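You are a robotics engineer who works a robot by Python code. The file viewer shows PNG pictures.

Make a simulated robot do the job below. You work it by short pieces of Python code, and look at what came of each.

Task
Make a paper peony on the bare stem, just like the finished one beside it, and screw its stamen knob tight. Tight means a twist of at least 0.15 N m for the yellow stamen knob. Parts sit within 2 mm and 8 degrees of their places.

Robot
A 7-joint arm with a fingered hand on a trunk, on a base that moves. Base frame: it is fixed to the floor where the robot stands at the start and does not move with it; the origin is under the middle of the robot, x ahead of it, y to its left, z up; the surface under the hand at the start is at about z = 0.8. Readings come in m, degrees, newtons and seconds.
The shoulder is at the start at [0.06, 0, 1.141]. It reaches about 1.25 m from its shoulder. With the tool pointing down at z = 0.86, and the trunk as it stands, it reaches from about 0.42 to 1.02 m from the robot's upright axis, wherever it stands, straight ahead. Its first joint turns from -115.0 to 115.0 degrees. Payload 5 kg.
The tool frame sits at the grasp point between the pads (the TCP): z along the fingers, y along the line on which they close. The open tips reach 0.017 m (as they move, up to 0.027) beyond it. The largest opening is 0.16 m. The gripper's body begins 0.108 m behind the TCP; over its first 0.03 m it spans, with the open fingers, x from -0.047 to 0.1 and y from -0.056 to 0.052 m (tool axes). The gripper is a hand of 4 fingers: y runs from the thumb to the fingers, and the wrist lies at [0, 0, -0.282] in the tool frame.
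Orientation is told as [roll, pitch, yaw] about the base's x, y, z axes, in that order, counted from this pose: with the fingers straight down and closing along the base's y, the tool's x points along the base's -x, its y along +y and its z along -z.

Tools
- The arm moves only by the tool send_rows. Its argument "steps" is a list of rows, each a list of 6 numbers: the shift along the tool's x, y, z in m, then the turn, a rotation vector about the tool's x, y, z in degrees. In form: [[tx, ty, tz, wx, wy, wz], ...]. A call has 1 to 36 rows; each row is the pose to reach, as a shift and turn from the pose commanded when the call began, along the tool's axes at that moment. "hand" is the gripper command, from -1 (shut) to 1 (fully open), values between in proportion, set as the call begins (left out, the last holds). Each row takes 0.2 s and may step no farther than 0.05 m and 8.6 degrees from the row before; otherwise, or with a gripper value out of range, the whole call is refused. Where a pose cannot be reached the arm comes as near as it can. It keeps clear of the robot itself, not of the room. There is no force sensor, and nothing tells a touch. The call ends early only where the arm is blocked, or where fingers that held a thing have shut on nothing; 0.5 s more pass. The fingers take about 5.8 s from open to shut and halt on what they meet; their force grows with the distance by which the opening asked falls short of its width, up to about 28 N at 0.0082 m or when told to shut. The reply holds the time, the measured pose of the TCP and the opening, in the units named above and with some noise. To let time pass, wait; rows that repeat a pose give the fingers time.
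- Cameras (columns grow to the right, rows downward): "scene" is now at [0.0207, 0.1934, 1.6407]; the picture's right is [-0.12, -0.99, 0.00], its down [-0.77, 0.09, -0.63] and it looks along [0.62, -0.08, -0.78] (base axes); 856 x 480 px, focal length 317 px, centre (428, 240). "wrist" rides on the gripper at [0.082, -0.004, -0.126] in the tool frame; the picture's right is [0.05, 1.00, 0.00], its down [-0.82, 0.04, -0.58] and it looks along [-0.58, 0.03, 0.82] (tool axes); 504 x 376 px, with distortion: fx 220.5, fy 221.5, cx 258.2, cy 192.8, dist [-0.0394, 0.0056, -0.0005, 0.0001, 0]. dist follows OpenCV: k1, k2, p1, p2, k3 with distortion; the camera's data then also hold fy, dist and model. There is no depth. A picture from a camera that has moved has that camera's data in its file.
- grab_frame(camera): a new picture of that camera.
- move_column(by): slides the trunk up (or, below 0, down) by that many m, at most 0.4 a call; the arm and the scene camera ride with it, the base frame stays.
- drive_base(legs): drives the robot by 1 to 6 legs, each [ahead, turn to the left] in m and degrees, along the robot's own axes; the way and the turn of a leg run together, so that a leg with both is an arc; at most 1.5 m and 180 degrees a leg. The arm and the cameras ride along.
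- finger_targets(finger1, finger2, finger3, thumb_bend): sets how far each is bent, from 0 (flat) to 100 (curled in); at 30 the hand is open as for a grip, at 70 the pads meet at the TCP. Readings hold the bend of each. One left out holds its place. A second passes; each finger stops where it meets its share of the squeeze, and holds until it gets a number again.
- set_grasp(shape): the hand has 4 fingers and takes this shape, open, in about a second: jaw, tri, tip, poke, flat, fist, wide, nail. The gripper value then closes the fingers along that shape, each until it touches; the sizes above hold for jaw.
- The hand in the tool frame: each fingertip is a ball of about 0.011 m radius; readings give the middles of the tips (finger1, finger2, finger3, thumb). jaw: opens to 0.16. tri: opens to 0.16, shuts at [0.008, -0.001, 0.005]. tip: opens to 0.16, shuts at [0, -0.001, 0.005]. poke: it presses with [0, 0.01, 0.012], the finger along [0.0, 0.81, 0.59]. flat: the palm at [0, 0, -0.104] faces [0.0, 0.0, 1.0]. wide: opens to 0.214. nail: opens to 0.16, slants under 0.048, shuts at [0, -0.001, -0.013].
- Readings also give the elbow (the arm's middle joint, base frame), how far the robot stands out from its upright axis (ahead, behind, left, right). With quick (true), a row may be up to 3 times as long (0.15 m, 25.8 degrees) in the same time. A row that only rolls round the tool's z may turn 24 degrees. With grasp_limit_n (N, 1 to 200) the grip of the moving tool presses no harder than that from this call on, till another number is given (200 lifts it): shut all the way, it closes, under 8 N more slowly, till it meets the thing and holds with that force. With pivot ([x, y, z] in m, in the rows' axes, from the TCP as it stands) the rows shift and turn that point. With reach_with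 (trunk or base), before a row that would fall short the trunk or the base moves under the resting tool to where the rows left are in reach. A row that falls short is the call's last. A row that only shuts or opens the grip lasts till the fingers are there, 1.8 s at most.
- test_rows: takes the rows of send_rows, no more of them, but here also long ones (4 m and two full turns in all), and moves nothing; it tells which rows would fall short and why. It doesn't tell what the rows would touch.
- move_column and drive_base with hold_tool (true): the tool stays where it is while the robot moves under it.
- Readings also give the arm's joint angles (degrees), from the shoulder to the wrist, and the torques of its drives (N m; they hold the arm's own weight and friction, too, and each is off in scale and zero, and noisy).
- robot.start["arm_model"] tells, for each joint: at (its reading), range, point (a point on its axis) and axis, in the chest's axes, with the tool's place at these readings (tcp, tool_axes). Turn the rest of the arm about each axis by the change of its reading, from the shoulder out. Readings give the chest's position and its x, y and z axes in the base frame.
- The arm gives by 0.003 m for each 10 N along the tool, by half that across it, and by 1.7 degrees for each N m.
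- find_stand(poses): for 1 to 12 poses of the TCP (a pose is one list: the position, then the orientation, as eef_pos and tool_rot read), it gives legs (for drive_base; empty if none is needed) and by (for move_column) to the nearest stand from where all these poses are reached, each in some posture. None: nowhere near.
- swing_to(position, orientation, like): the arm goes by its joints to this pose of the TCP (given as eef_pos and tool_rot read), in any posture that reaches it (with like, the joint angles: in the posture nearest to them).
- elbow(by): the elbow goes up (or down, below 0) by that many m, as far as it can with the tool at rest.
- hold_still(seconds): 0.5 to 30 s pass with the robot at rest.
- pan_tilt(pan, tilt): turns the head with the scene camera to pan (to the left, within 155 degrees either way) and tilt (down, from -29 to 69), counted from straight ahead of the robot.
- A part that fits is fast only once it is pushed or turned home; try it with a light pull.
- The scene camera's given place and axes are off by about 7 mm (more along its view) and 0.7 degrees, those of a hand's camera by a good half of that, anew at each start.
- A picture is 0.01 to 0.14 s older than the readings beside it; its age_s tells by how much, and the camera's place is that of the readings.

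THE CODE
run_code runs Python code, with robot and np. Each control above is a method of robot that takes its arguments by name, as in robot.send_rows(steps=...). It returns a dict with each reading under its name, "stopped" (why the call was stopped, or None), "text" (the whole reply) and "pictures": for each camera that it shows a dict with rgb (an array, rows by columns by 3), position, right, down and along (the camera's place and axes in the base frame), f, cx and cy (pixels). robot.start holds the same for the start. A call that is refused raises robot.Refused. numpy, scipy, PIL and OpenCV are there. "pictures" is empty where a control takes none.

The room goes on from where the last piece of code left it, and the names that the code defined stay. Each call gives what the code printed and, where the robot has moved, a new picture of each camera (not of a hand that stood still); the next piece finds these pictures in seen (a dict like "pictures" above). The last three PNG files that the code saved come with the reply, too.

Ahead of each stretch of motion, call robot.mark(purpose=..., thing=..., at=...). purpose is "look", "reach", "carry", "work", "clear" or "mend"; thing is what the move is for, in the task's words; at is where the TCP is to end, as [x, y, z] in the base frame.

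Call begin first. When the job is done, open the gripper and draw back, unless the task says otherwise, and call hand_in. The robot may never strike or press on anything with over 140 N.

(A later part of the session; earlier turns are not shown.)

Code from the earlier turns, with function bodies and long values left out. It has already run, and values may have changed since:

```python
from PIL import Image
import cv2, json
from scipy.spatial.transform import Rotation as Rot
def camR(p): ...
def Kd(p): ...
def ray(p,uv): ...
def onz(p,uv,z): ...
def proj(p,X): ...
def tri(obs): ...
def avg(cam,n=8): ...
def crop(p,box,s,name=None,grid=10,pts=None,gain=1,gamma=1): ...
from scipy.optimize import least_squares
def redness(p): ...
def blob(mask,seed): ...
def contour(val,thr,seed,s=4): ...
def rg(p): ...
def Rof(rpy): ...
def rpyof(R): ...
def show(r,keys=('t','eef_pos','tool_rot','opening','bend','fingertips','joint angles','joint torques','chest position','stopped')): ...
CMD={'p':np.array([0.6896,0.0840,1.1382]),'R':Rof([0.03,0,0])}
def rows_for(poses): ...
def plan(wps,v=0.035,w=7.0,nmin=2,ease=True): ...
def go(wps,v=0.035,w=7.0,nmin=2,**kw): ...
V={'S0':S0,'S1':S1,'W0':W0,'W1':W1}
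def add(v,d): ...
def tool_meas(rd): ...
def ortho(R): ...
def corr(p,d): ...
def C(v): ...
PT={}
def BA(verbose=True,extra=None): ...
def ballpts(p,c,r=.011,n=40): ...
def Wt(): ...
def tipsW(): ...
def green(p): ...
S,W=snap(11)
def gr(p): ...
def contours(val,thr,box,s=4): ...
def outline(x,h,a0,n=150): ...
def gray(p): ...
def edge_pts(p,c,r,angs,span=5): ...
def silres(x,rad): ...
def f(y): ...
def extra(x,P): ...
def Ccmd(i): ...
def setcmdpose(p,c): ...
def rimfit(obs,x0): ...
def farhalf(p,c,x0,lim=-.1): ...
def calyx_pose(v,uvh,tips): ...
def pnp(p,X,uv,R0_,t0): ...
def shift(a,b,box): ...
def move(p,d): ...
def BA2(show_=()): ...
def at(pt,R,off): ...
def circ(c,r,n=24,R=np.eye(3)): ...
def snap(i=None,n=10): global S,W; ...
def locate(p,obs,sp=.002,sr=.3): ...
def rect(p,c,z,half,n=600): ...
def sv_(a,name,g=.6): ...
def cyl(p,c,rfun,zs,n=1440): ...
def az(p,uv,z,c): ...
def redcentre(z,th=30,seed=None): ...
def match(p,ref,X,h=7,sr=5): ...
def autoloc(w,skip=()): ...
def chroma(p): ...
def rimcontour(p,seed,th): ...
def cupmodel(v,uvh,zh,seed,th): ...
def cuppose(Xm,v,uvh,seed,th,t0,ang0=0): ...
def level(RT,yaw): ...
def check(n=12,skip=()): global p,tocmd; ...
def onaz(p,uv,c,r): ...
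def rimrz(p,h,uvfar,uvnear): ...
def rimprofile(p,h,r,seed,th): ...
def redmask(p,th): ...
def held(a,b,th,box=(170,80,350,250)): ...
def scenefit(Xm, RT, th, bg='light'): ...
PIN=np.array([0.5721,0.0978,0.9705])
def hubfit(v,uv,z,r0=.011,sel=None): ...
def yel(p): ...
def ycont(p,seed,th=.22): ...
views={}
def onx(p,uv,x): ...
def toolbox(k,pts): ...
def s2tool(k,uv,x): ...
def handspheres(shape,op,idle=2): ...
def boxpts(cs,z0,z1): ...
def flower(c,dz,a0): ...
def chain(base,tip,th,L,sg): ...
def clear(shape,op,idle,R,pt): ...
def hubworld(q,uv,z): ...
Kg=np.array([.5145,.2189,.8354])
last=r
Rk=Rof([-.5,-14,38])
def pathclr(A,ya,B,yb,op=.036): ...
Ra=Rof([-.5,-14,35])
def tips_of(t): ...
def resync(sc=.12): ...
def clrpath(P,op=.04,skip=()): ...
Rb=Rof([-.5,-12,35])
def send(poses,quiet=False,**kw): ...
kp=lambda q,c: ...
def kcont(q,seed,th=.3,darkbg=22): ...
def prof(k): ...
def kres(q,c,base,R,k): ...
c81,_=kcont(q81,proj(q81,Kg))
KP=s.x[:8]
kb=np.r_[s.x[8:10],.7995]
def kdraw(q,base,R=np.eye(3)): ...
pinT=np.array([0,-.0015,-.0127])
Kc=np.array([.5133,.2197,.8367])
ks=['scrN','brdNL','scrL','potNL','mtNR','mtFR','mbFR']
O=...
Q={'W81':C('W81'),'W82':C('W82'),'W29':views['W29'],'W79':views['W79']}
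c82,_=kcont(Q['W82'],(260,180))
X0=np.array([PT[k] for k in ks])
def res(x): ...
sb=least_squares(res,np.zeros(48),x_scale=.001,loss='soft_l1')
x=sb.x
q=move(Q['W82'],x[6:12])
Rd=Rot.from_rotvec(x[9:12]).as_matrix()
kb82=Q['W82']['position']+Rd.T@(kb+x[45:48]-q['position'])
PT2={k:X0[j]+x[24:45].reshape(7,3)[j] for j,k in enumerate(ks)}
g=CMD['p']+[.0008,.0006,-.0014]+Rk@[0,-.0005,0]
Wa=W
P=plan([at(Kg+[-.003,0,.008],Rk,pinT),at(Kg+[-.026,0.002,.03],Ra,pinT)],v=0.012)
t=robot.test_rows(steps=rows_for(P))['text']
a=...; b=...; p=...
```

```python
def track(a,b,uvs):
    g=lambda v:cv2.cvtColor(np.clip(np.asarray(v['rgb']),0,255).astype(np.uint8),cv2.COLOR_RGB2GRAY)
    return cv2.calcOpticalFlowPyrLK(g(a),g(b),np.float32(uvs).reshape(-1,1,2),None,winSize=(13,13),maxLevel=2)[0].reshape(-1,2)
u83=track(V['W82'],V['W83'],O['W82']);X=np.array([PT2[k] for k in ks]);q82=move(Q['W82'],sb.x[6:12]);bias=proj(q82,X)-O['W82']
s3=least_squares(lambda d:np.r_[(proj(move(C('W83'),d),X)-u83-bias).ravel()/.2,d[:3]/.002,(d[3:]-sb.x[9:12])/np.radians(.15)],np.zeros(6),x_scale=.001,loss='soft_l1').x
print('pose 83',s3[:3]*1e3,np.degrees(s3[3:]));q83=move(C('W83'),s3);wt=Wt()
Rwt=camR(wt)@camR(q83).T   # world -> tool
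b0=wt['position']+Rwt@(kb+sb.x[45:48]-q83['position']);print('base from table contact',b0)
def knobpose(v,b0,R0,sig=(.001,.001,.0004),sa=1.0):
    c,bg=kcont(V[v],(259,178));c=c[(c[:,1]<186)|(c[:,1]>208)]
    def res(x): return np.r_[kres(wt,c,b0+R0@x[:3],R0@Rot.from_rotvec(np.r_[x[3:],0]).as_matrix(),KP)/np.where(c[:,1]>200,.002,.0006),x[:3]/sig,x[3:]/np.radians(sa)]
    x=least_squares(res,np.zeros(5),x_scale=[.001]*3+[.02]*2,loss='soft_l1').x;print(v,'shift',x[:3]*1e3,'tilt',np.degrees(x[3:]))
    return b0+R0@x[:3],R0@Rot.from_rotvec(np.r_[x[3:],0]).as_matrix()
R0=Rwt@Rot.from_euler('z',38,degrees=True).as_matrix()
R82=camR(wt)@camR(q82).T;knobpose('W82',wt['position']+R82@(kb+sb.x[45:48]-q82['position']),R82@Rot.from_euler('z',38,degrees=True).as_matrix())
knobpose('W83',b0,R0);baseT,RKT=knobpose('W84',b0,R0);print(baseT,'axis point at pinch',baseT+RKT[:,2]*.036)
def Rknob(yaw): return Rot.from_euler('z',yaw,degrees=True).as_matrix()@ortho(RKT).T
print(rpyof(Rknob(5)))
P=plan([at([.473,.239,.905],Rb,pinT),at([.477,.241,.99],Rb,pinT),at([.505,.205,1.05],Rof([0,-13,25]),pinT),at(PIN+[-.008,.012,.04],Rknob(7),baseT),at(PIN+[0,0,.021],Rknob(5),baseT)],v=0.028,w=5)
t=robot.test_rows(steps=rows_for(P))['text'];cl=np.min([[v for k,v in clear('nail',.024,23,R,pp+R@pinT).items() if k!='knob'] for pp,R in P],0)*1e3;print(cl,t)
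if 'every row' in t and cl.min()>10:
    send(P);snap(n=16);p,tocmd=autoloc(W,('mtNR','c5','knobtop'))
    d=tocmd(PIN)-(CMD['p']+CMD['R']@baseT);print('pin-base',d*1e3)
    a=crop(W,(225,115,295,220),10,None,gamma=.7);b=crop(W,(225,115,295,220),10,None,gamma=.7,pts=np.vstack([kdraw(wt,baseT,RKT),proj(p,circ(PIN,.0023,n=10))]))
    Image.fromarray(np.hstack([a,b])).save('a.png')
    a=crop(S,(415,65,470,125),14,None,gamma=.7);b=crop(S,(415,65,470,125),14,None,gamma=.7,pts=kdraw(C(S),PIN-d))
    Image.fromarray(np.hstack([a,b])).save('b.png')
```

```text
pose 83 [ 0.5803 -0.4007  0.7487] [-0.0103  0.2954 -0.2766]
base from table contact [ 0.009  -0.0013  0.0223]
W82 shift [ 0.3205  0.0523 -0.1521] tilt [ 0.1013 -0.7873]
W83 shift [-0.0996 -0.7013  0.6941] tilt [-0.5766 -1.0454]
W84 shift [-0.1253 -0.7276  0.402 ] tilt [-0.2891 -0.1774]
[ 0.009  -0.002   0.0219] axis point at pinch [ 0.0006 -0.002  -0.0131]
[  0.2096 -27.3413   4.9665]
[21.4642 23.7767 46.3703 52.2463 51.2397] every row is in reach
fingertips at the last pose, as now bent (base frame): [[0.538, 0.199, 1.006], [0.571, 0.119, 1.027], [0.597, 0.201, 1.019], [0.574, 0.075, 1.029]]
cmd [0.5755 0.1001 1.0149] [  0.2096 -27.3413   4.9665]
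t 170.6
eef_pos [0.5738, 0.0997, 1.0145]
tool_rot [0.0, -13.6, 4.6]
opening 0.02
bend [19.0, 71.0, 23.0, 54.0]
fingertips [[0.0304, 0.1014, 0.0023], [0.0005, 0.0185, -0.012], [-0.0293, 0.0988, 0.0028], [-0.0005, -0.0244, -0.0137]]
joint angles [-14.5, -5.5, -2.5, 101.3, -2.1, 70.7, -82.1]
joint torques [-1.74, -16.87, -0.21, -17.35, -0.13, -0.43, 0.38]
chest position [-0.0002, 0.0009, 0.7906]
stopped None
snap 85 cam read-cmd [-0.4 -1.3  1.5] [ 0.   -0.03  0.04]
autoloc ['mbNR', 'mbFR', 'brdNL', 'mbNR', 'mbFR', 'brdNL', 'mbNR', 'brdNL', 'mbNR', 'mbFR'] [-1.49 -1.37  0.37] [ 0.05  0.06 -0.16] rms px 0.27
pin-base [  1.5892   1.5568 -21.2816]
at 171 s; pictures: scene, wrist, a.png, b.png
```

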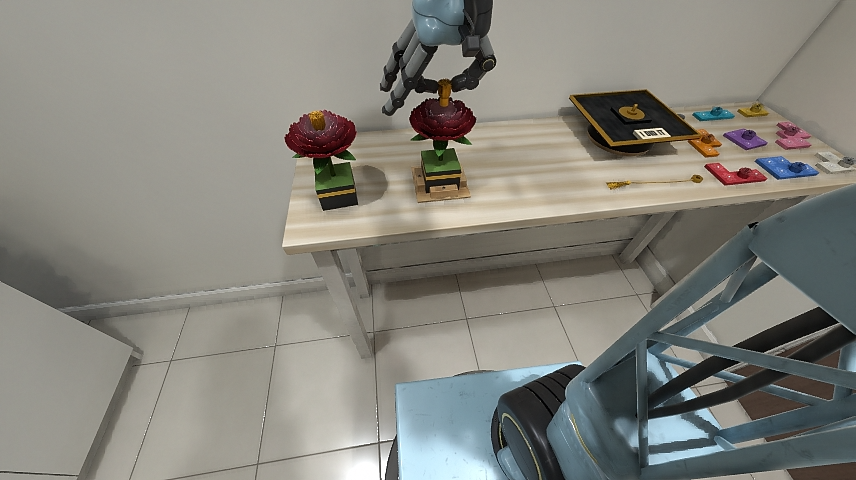

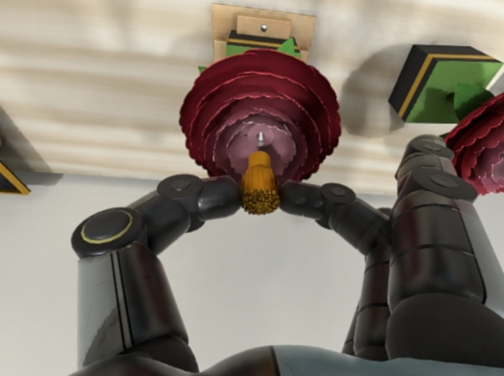

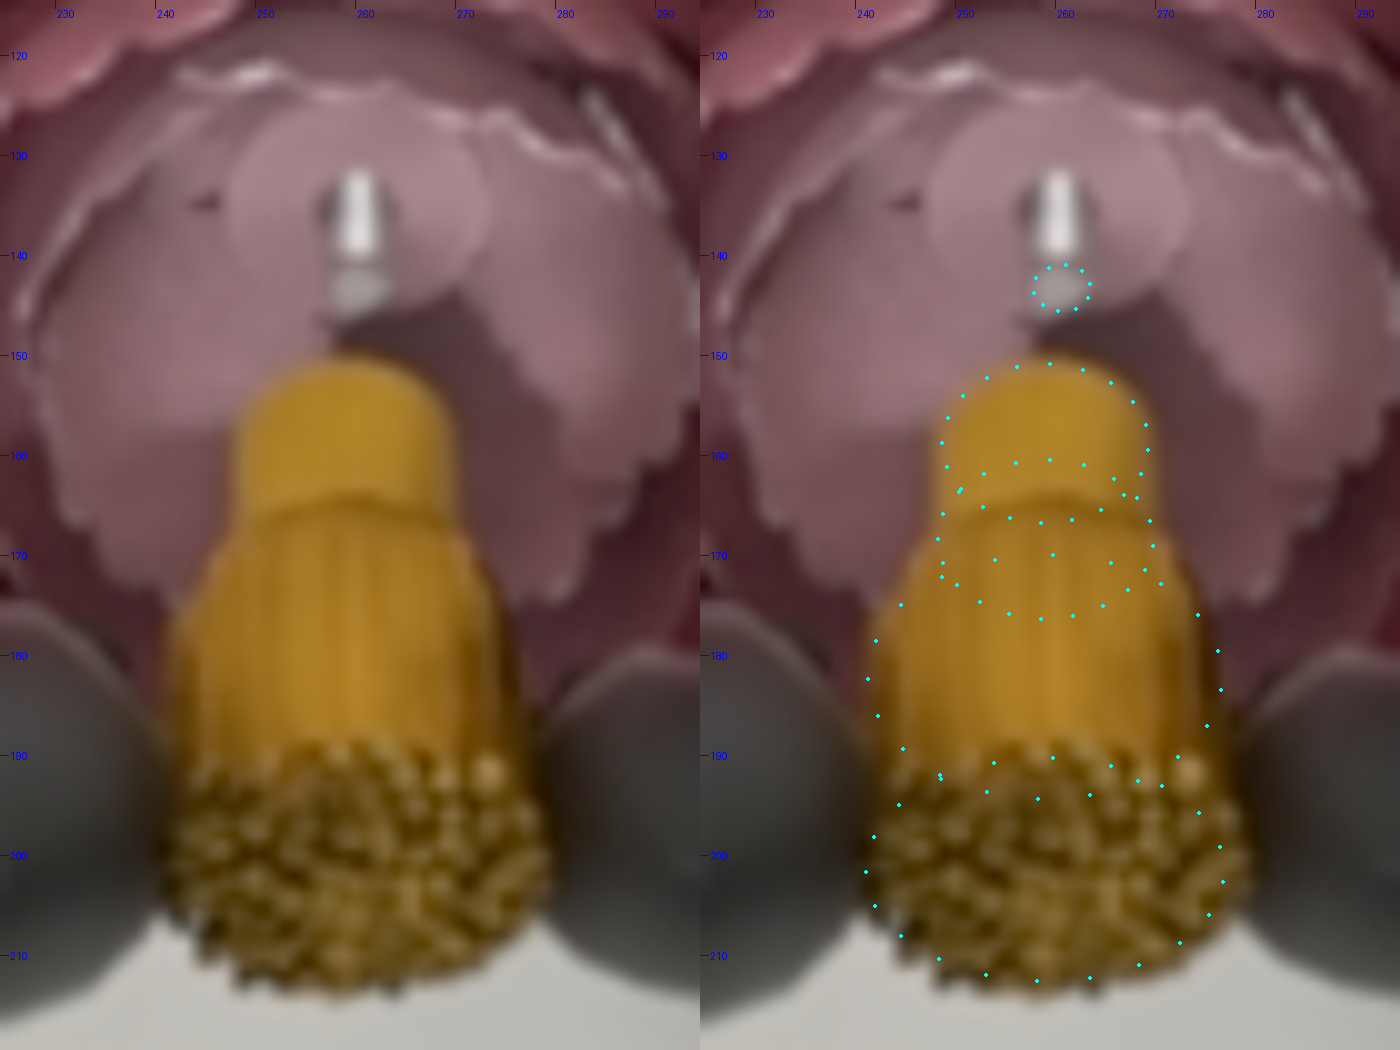

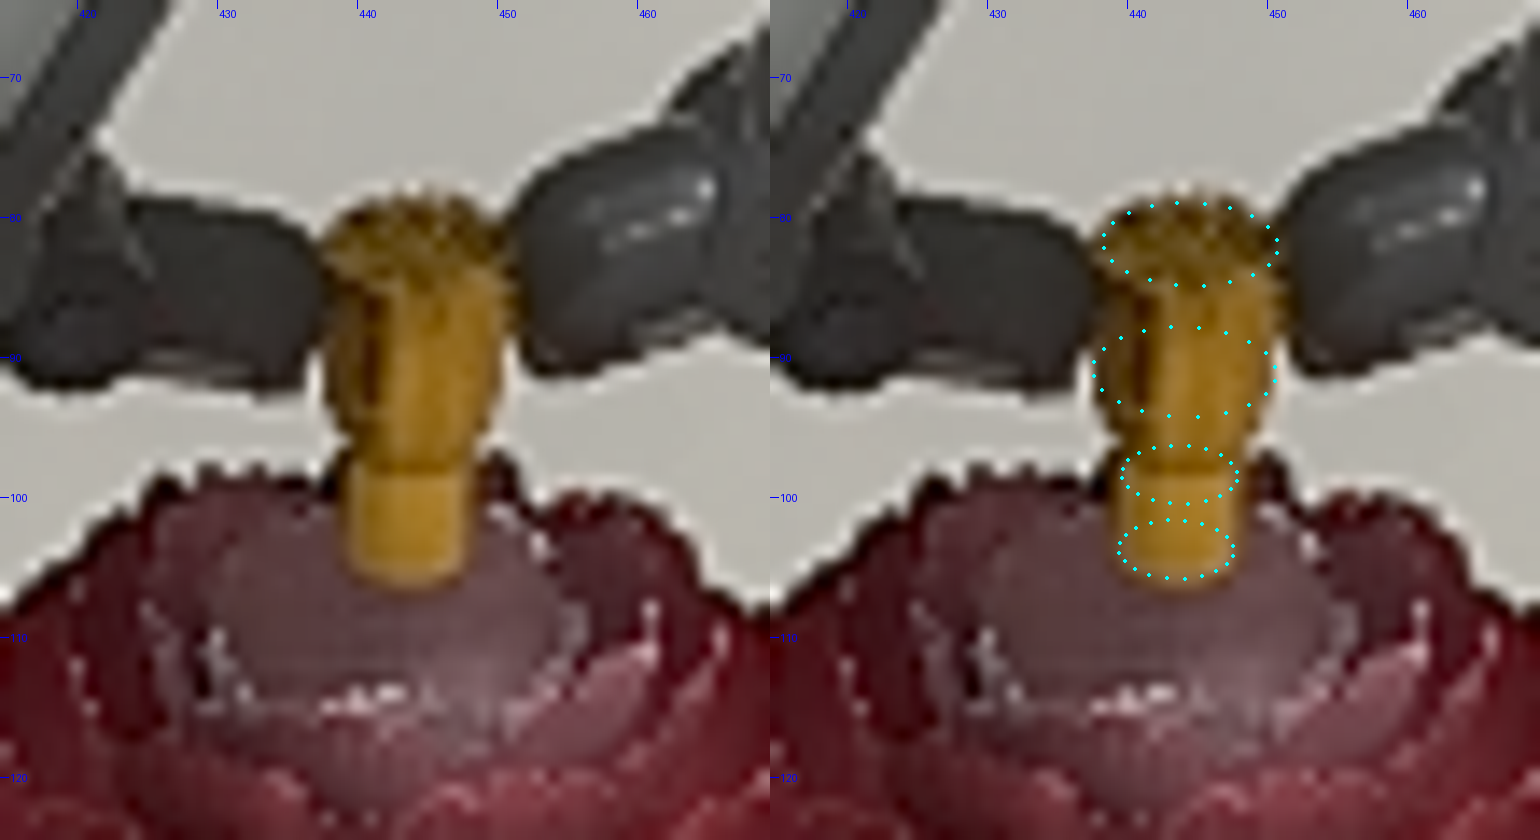

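```python
R0=np.diag([-1.,1,-1]); print(rpyof(CMD['R']),np.abs(Rof([-.5,-14,38])-Rk).max())
W85=W
def inhand(a,b):
    g=lambda v:yel(v).astype(np.float32)
    o=[]
    for (u,v,h) in [(259,157,11),(259,200,12)]:
        f=g if v<180 else (lambda w:np.asarray(w['rgb'],np.float32)[...,1])
        A,B=f(a),f(b);s=least_squares(lambda x:(cv2.getRectSubPix(B,(2*h+1,2*h-5),(u+x[0],v+x[1]))*x[2]+x[3]-cv2.getRectSubPix(A,(2*h+1,2*h-5),(float(u),float(v)))).ravel().astype(float),[0.01,0.01,1,0],diff_step=None,jac=lambda x:np.stack([(cv2.getRectSubPix(B,(2*h+1,2*h-5),(u+x[0]+.5,v+x[1]))-cv2.getRectSubPix(B,(2*h+1,2*h-5),(u+x[0]-.5,v+x[1]))).ravel()*x[2],(cv2.getRectSubPix(B,(2*h+1,2*h-5),(u+x[0],v+x[1]+.5))-cv2.getRectSubPix(B,(2*h+1,2*h-5),(u+x[0],v+x[1]-.5))).ravel()*x[2],cv2.getRectSubPix(B,(2*h+1,2*h-5),(u+x[0],v+x[1])).ravel(),np.ones((2*h+1)*(2*h-5))],1).astype(float))
        o.append(np.round(s.x[:2],2))
    return o
def kcheck(n=14):
    global p,tocmd
    snap(n=n);p,tocmd=autoloc(W,('mtNR','c5','knobtop'))
    d=tocmd(PIN)-(CMD['p']+CMD['R']@baseT);print('pin-base',d*1e3,'in-hand px (base, top)',inhand(W85,W))
    a=crop(W,(225,115,295,220),8,None,gamma=.7,pts=np.vstack([proj(p,circ(PIN,.0023,n=10)),proj(p,circ(PIN-[0,0,.0115],.011,n=20))]))
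    b=crop(S,(412,70,477,130),14,None,gamma=.7,pts=kdraw(C(S),PIN-d)[60:])
    Image.fromarray(np.hstack([a,b])).save('a.png');return d
Rp=CMD['R'].copy()
go([(CMD['p']+[.0010,.0009,-.0185],Rp)],v=0.01)
d=kcheck()
```

```text
[ -0.0253 -13.5812   4.6106] 0.0
cmd [0.5765 0.101  0.9964] [ -0.0253 -13.5812   4.6106]
t 171.8
eef_pos [0.5746, 0.101, 0.9951]
tool_rot [0.0, -13.6, 4.7]
opening 0.02
bend [19.0, 71.0, 23.0, 54.0]
fingertips [[0.0304, 0.1014, 0.0023], [0.0005, 0.0185, -0.012], [-0.0293, 0.0988, 0.0028], [-0.0005, -0.0244, -0.0137]]
joint angles [-14.6, -5.3, -2.3, 103.4, -2.2, 68.4, -81.9]
joint torques [-1.48, -17.08, 0.31, -17.58, -0.15, -0.49, 0.39]
chest position [-0.0002, 0.0009, 0.7906]
stopped None
snap 86 cam read-cmd [-1.2 -0.2 -0.8] [-0.06  0.11  0.08]
autoloc ['mbNR', 'mbFR', 'brdNL', 'mbNR', 'mbFR', 'mbNR', 'brdNL', 'mbNR', 'mbFR'] [-0.81 -0.16 -0.69] [0.03 0.1  0.01] rms px 0.19
pin-base [ 0.0408 -0.8158 -1.6268] in-hand px (base, top) [array([0.05, 0.19]), array([ 0.03, -0.01])]
at 172 s; pictures: scene, wrist, a.png
```

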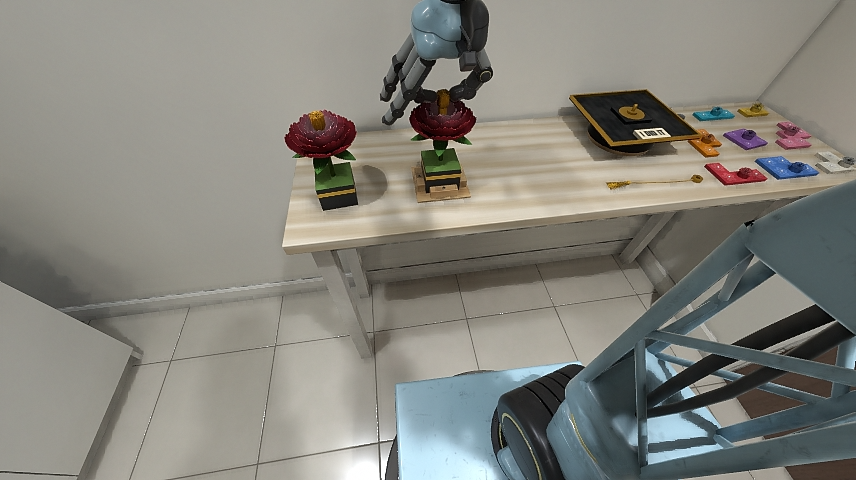

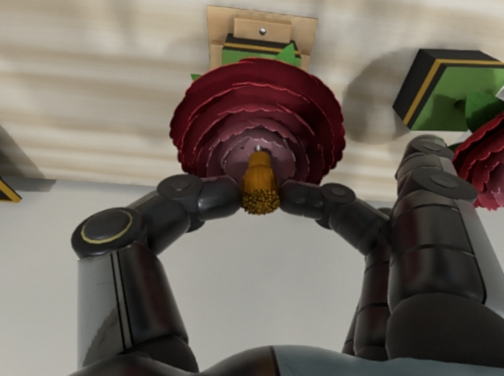

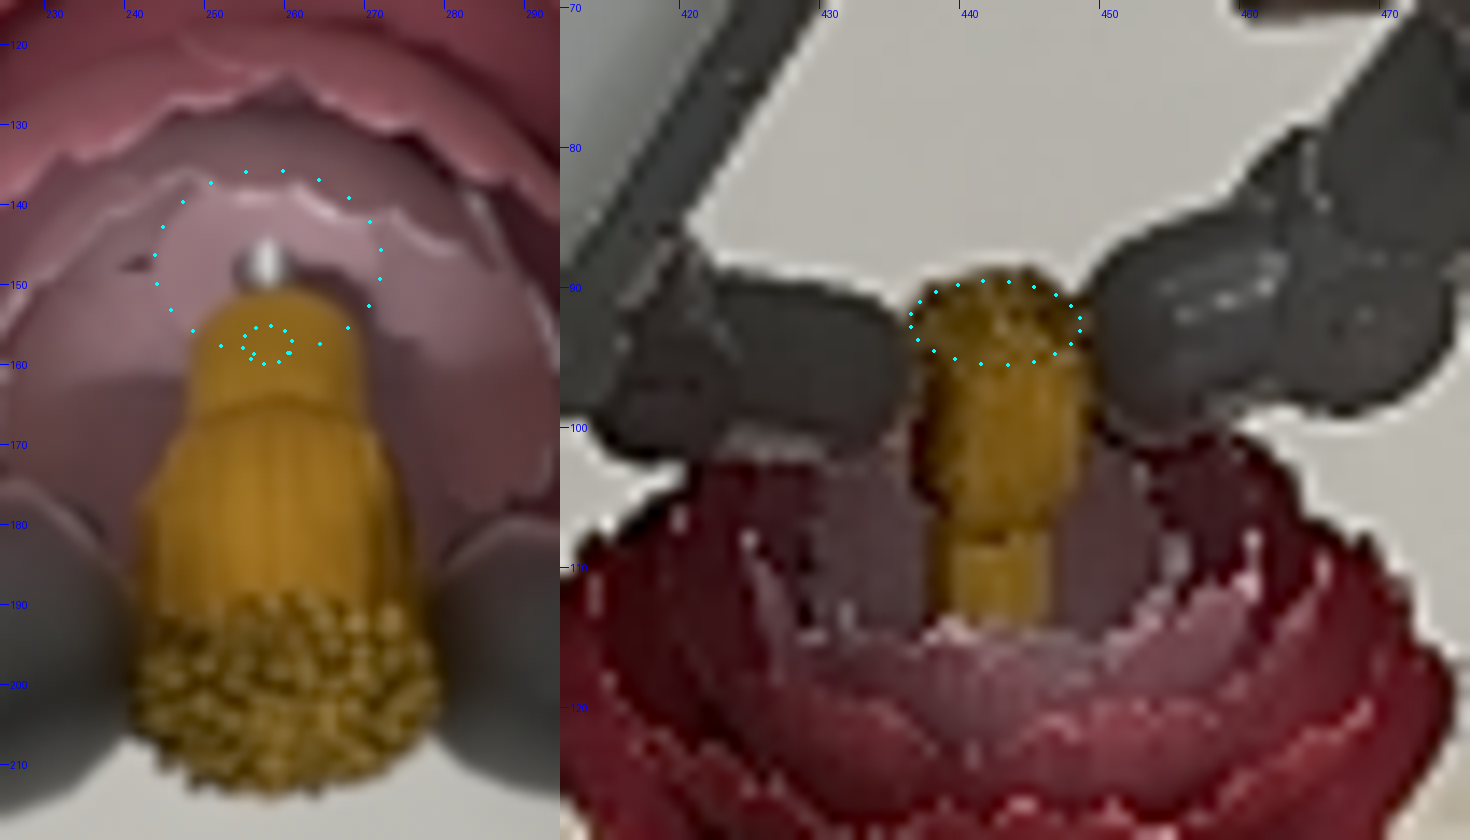

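```python
send([(CMD['p']+[0,-.0005,-z],Rp) for z in(.0005,.0015,.003,.0045,.0055)])
d=kcheck()
```

```text
cmd [0.5765 0.1005 0.9909] [ -0.0253 -13.5812   4.6106]
t 173.1
eef_pos [0.5744, 0.1003, 0.9901]
tool_rot [0.0, -13.6, 4.7]
opening 0.0198
bend [16.0, 71.0, 27.0, 54.0]
fingertips [[0.0298, 0.1056, 0.0003], [0.0005, 0.0185, -0.012], [-0.0297, 0.0946, 0.0043], [-0.0005, -0.0244, -0.0137]]
joint angles [-14.5, -5.2, -2.4, 104.1, -2.1, 67.7, -82.0]
joint torques [-1.85, -17.5, -0.02, -16.7, -0.25, -0.48, 0.42]
chest position [-0.0002, 0.0009, 0.7906]
stopped None
snap 87 cam read-cmd [-0.6 -0.9  0.6] [-0.05  0.02  0.07]
autoloc ['mbNR', 'mbFR', 'brdNL', 'mbNR', 'mbFR', 'mbNR', 'brdNL', 'mbNR', 'mbFR'] [-0.66 -0.45 -0.74] [ 0.    0.07 -0.02] rms px 0.25
pin-base [-0.187   0.0734  3.8781] in-hand px (base, top) [array([-0.08,  0.32]), array([-0.21,  0.08])]
at 173 s; pictures: scene, wrist, a.png
```

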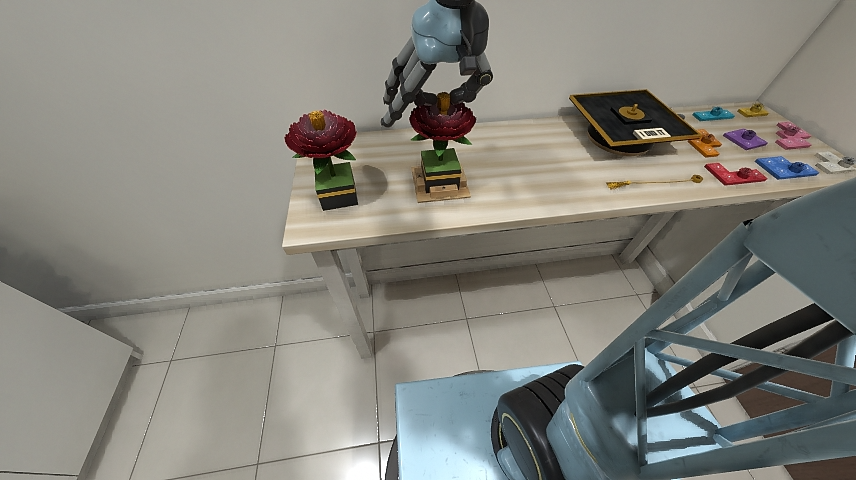

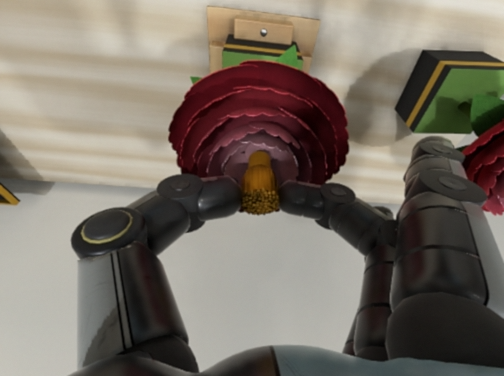

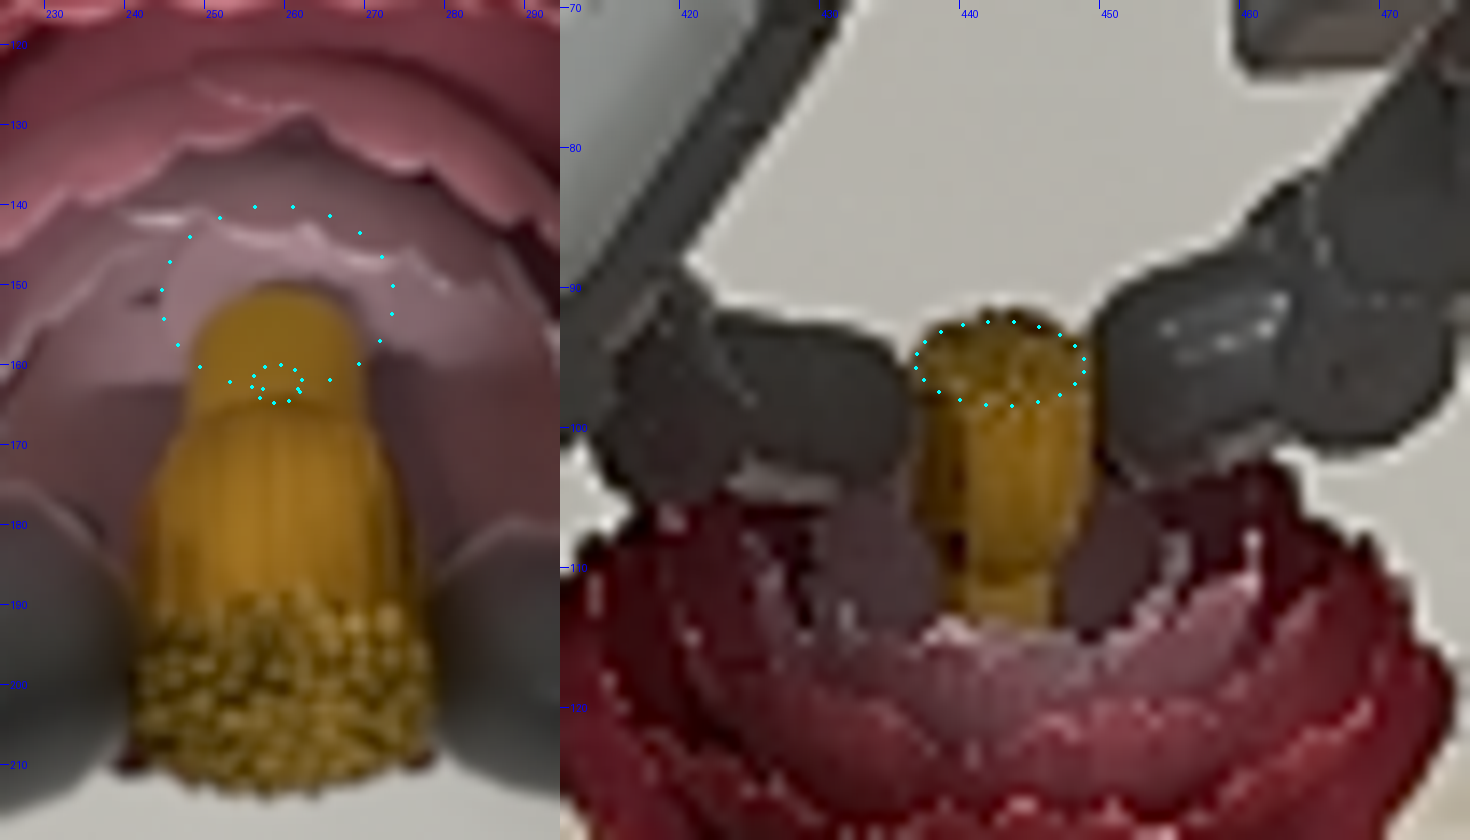

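```python
send([(CMD['p']+[0,0,-z],Rp) for z in(.001,.002,.003)])
d=kcheck()
ims=[crop(V[k],(405,85,480,135),10,None,gamma=.55) for k in ['S87','S88']]
Image.fromarray(np.hstack(ims)).save('b.png')
```

```text
cmd [0.5765 0.1005 0.9879] [ -0.0253 -13.5812   4.6106]
t 174.0
eef_pos [0.5755, 0.1003, 0.9885]
tool_rot [0.0, -13.6, 4.7]
opening 0.0198
bend [17.0, 71.0, 27.0, 54.0]
fingertips [[0.0292, 0.1051, -0.0002], [0.0005, 0.0185, -0.012], [-0.0299, 0.0936, 0.0041], [-0.0005, -0.0244, -0.0137]]
joint angles [-14.5, -5.2, -2.4, 104.3, -2.1, 67.4, -81.9]
joint torques [-1.15, -16.44, 0.36, -16.98, -0.25, -0.56, 0.45]
chest position [-0.0001, 0.0009, 0.7906]
stopped None
snap 88 cam read-cmd [-0.1 -1.   0.2] [-0.03  0.04  0.17]
autoloc ['mbNR', 'mbFR', 'brdNL', 'mbNR', 'mbFR', 'mbNR', 'brdNL', 'mbNR', 'mbFR'] [-0.4  -0.01 -0.59] [0.04 0.06 0.01] rms px 0.19
pin-base [-0.4723 -0.4909  6.6923] in-hand px (base, top) [array([-0.2 ,  0.49]), array([-0.23,  0.17])]
at 174 s; pictures: scene, wrist, a.png, b.png
```

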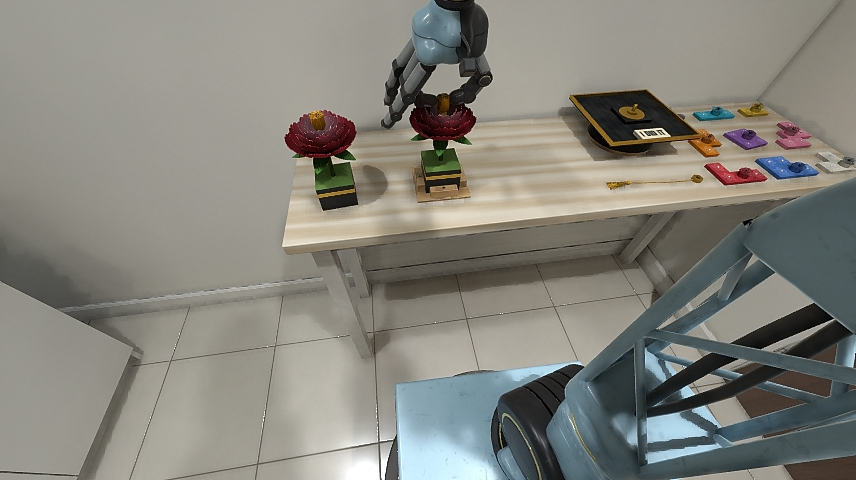

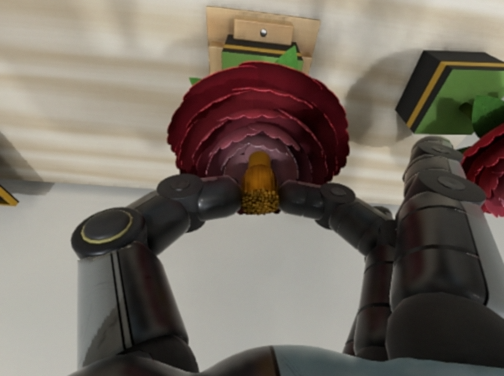

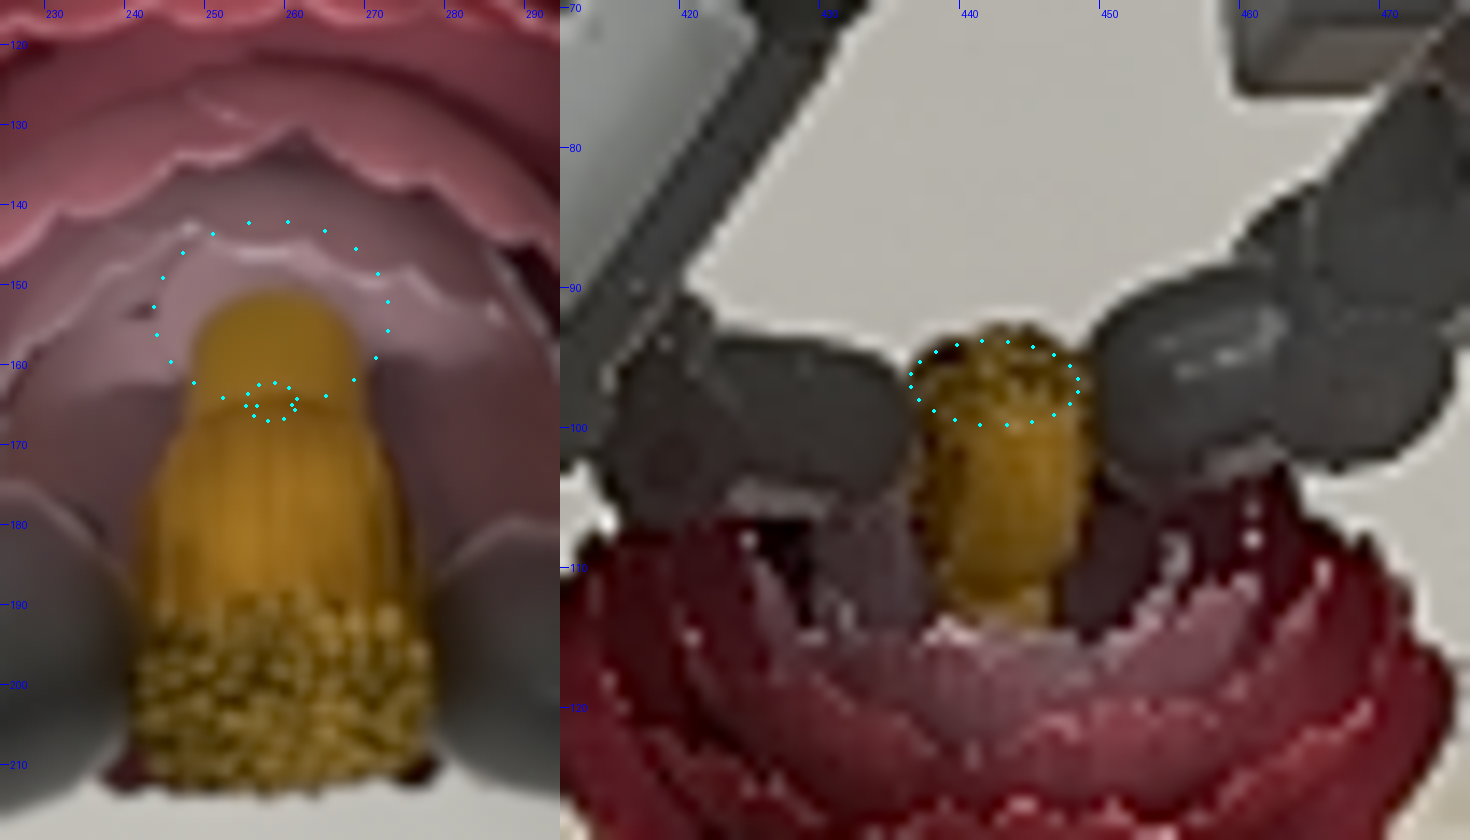

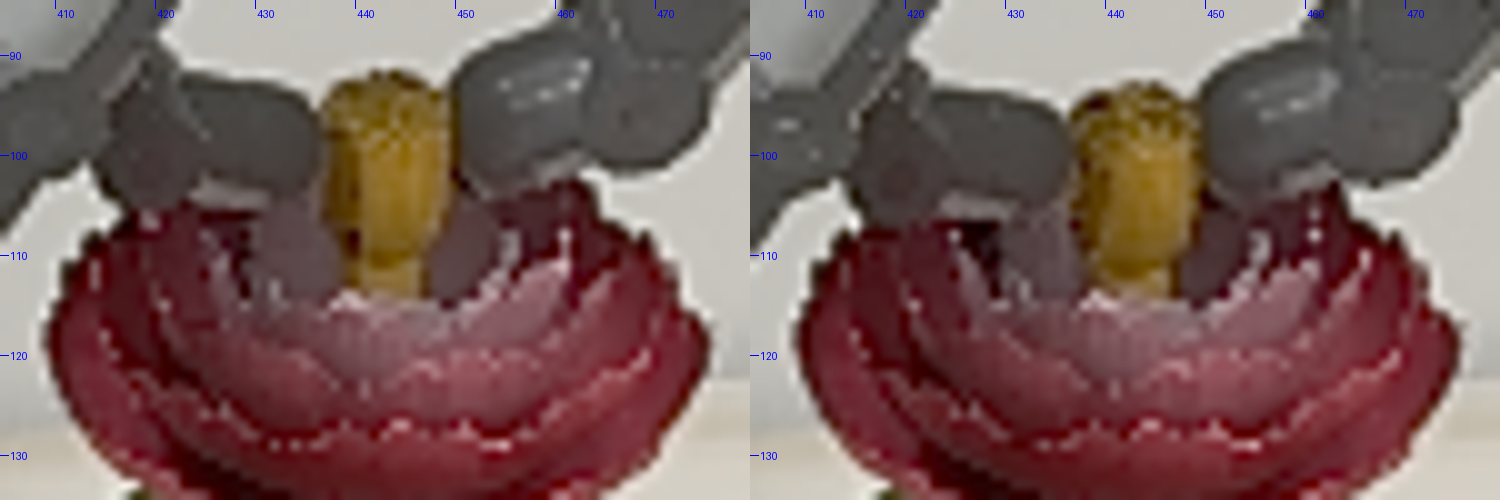

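```python
robot.mark(purpose='clear',thing='yellow stamen knob',at=[0.5765,0.1005,0.988])
send([(CMD['p'],Rp)],hand=.036/.08-1)
d=kcheck()
ims=[crop(V[k],(420,82,465,122),16,None,gamma=.55,grid=5) for k in ['S88','S89']]
Image.fromarray(np.hstack(ims)).save('b.png')
ims=[crop(V[k],(225,135,295,220),10,None,gamma=.55,grid=5) for k in ['W88','W89']]
Image.fromarray(np.hstack(ims)).save('c.png')
```

```text
cmd [0.5765 0.1005 0.9879] [ -0.0253 -13.5812   4.6106]
t 175.7
eef_pos [0.5755, 0.1003, 0.9885]
tool_rot [0.0, -13.6, 4.7]
opening 0.035
bend [7.0, 67.0, 8.0, 50.0]
fingertips [[0.0296, 0.1199, -0.0105], [0.0002, 0.0256, -0.0131], [-0.0302, 0.1178, -0.0091], [-0.0005, -0.0316, -0.014]]
joint angles [-14.5, -5.2, -2.4, 104.3, -2.2, 67.4, -81.9]
joint torques [-1.88, -17.7, 0.22, -16.78, -0.24, -0.47, 0.38]
chest position [-0.0002, 0.0009, 0.7906]
stopped None
snap 89 cam read-cmd [-0.2 -1.   0.3] [-0.03  0.03  0.17]
autoloc ['mbNR', 'mbFR', 'brdNL', 'mbNR', 'mbFR', 'mbNR', 'brdNL', 'mbNR', 'mbFR'] [-0.45 -0.14 -0.43] [0.05 0.06 0.01] rms px 0.2
pin-base [-0.4259 -0.3787  6.5277] in-hand px (base, top) [array([-0.27, -1.08]), array([-0.75, -1.58])]
at 176 s; pictures: scene, wrist, a.png, b.png, c.png
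```

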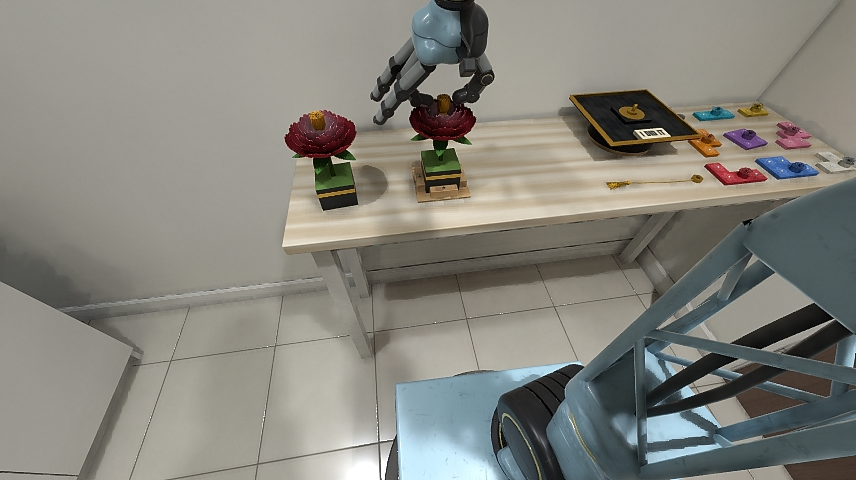

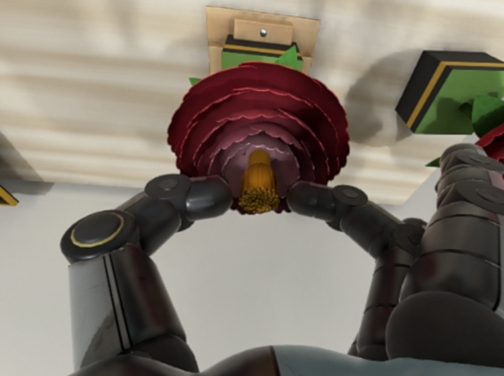

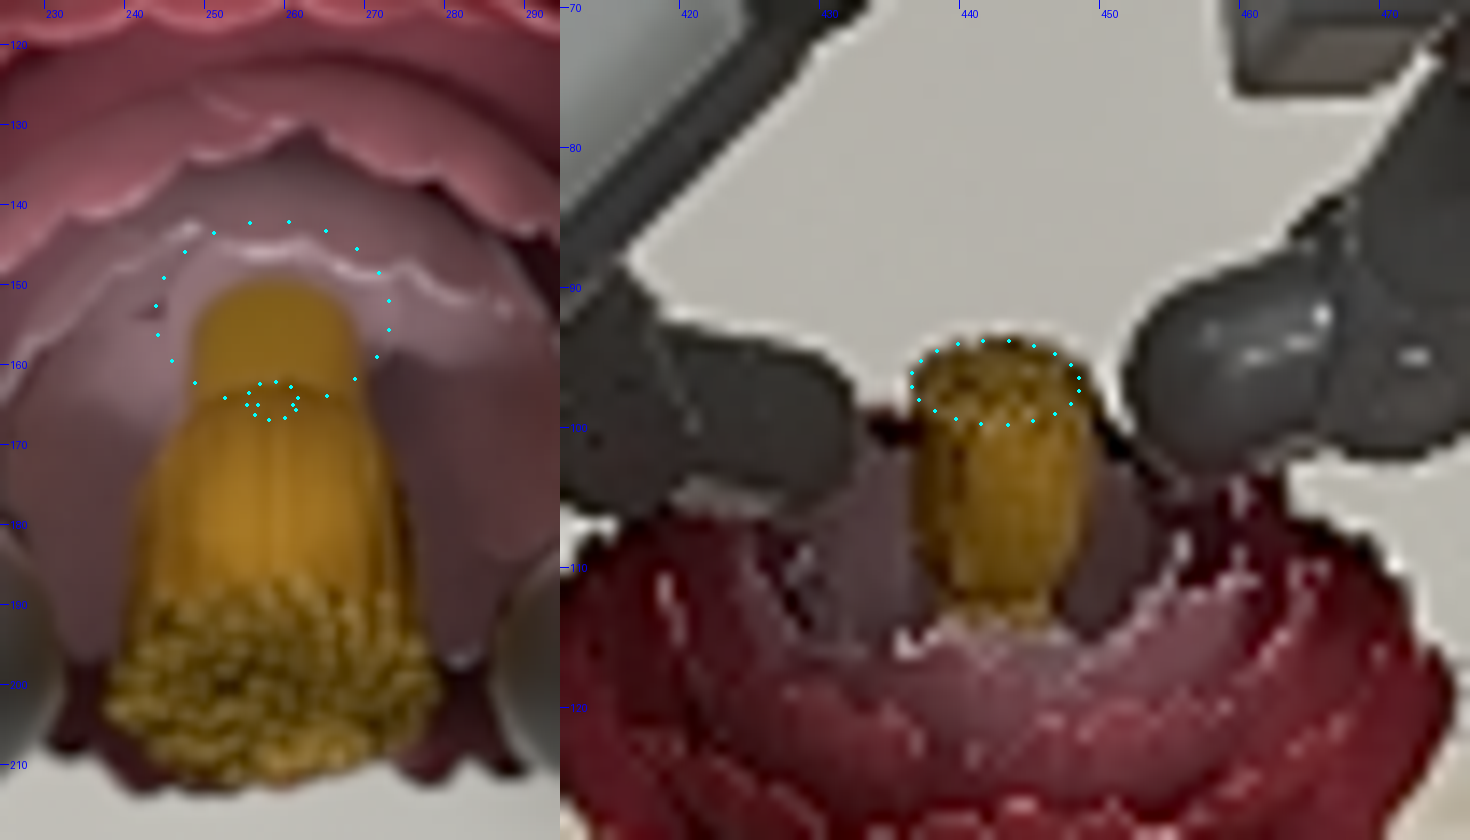

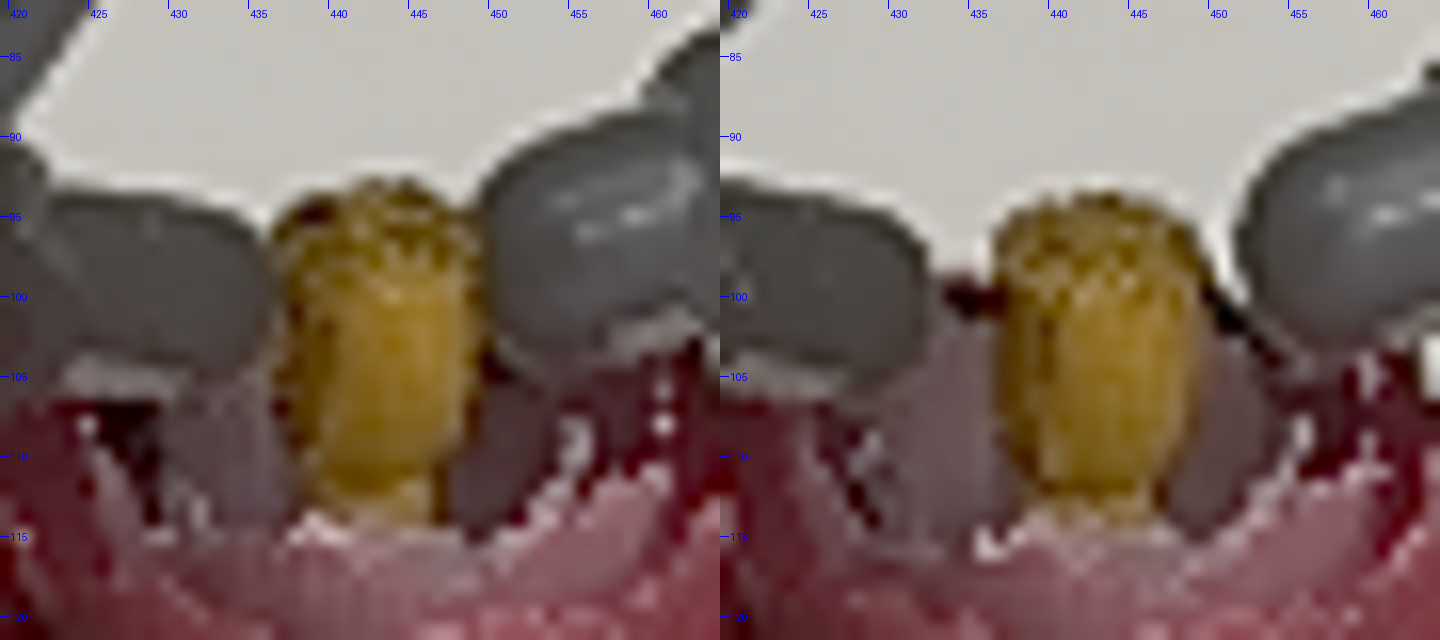

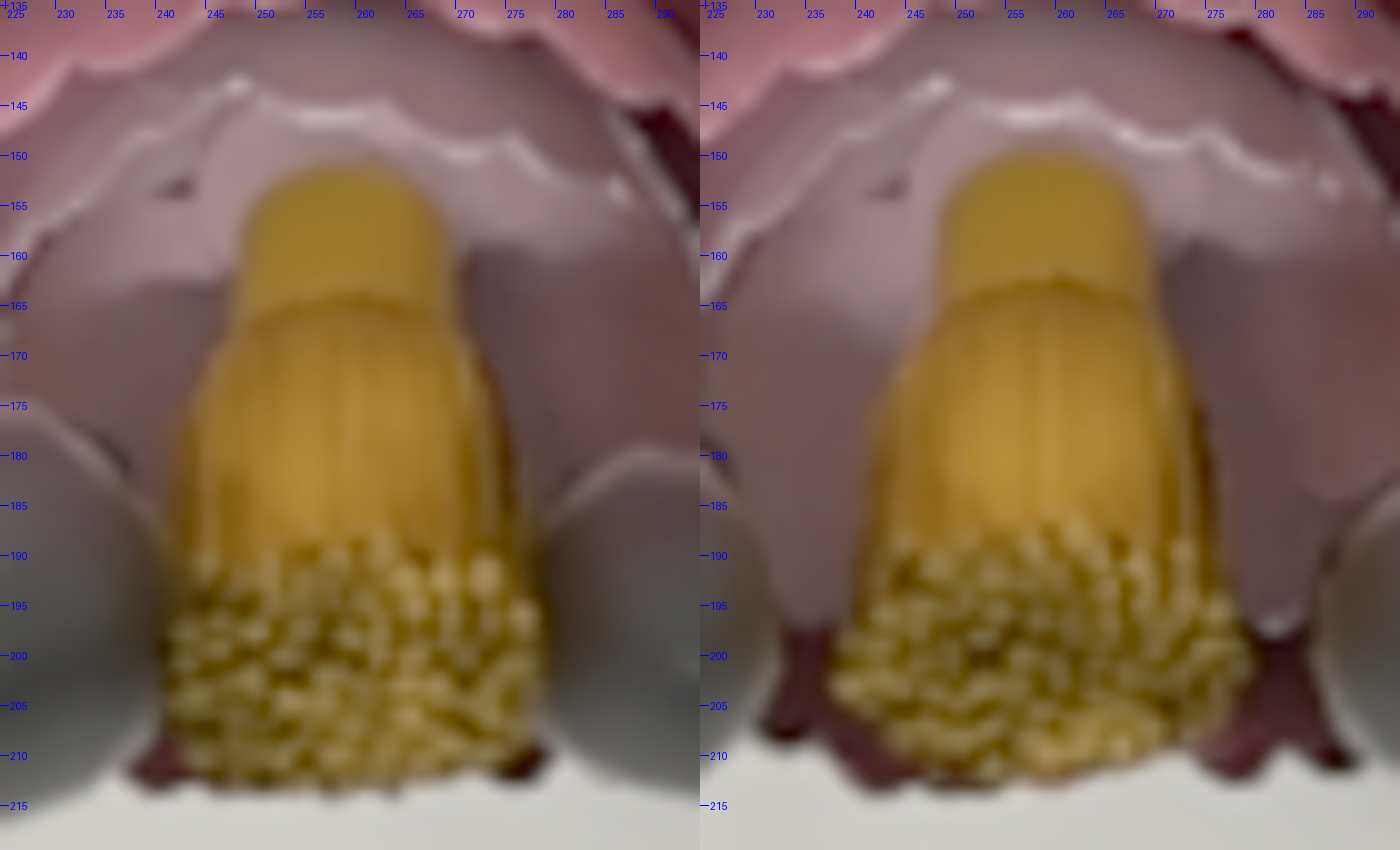

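```python
pinT=np.array([0,-.0018,-.013])
AX=tocmd(np.r_[PIN[:2],1.0]);print(AX, 'pinch now',CMD['p']+CMD['R']@pinT)
robot.mark(purpose='reach',thing='yellow stamen knob',at=[0.572,0.098,0.989])
n=12;ks_=np.r_[.5,np.ones(n-3),.75,.35];ts=np.cumsum(ks_)/ks_.sum();c0=CMD['p']+CMD['R']@pinT;c1=AX+[0,0,.003]
P=[at(c0+(c1-c0)*min(1,t*4),Rof([0,-13.6*(1-t),4.6+(84-4.6)*t]),pinT) for t in ts]
t=robot.test_rows(steps=rows_for(P))['text'];print(t)
if 'every row' in t:
    send(P);snap(n=14);print([l for l in last['text'].split('\n') if 'allow' in l])
    try: p,tocmd=autoloc(W,('mtNR','c5','knobtop'));print('axis-pinch',(tocmd(np.r_[PIN[:2],1.0])-(CMD['p']+CMD['R']@pinT))*1e3)
    except Exception as e: print(e);p=C(W)
    a=crop(W,(215,120,305,225),8,None,gamma=.6,pts=kdraw(p,np.r_[PIN[:2],.9625]));b=crop(S,(412,70,477,130),14,None,gamma=.7)
    Image.fromarray(np.hstack([a,b])).save('a.png')
```

```text
[0.5726 0.0978 1.0005] pinch now [0.5736 0.0985 1.0005]
every row is in reach
fingertips at the last pose, as now bent (base frame): [[0.449, 0.081, 1.001], [0.544, 0.101, 1.004], [0.456, 0.14, 1.0], [0.601, 0.095, 1.005]]
cmd [0.5709 0.098  0.9905] [ 0.  0. 84.]
t 178.6
eef_pos [0.5713, 0.0983, 0.9898]
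tool_rot [-0.1, 0.2, 84.2]
opening 0.0356
bend [2.0, 66.0, 2.0, 51.0]
fingertips [[0.0299, 0.1233, -0.0151], [0.0006, 0.0279, -0.0119], [-0.0298, 0.1244, -0.0148], [-0.0005, -0.0316, -0.014]]
joint angles [-15.3, 1.6, -4.5, 95.9, -0.1, 82.4, -163.4]
joint torques [-1.53, -20.87, -0.16, -16.55, -0.13, 0.08, 0.44]
chest position [-0.0002, 0.0009, 0.7906]
stopped None
snap 90 cam read-cmd [-1.3 -1.2  1.3] [-0.24 -0.07  0.31]
["joints allow a turn about the tool's z of: [330.0, 0.0]"]
autoloc ['brdNR', 'brdNR'] [ 0.05 -1.89 -1.08] [-0.16 -0.01  0.02] rms px 0.24
axis-pinch [-0.5789  2.1533 -2.2169]
at 179 s; pictures: scene, wrist, a.png
```

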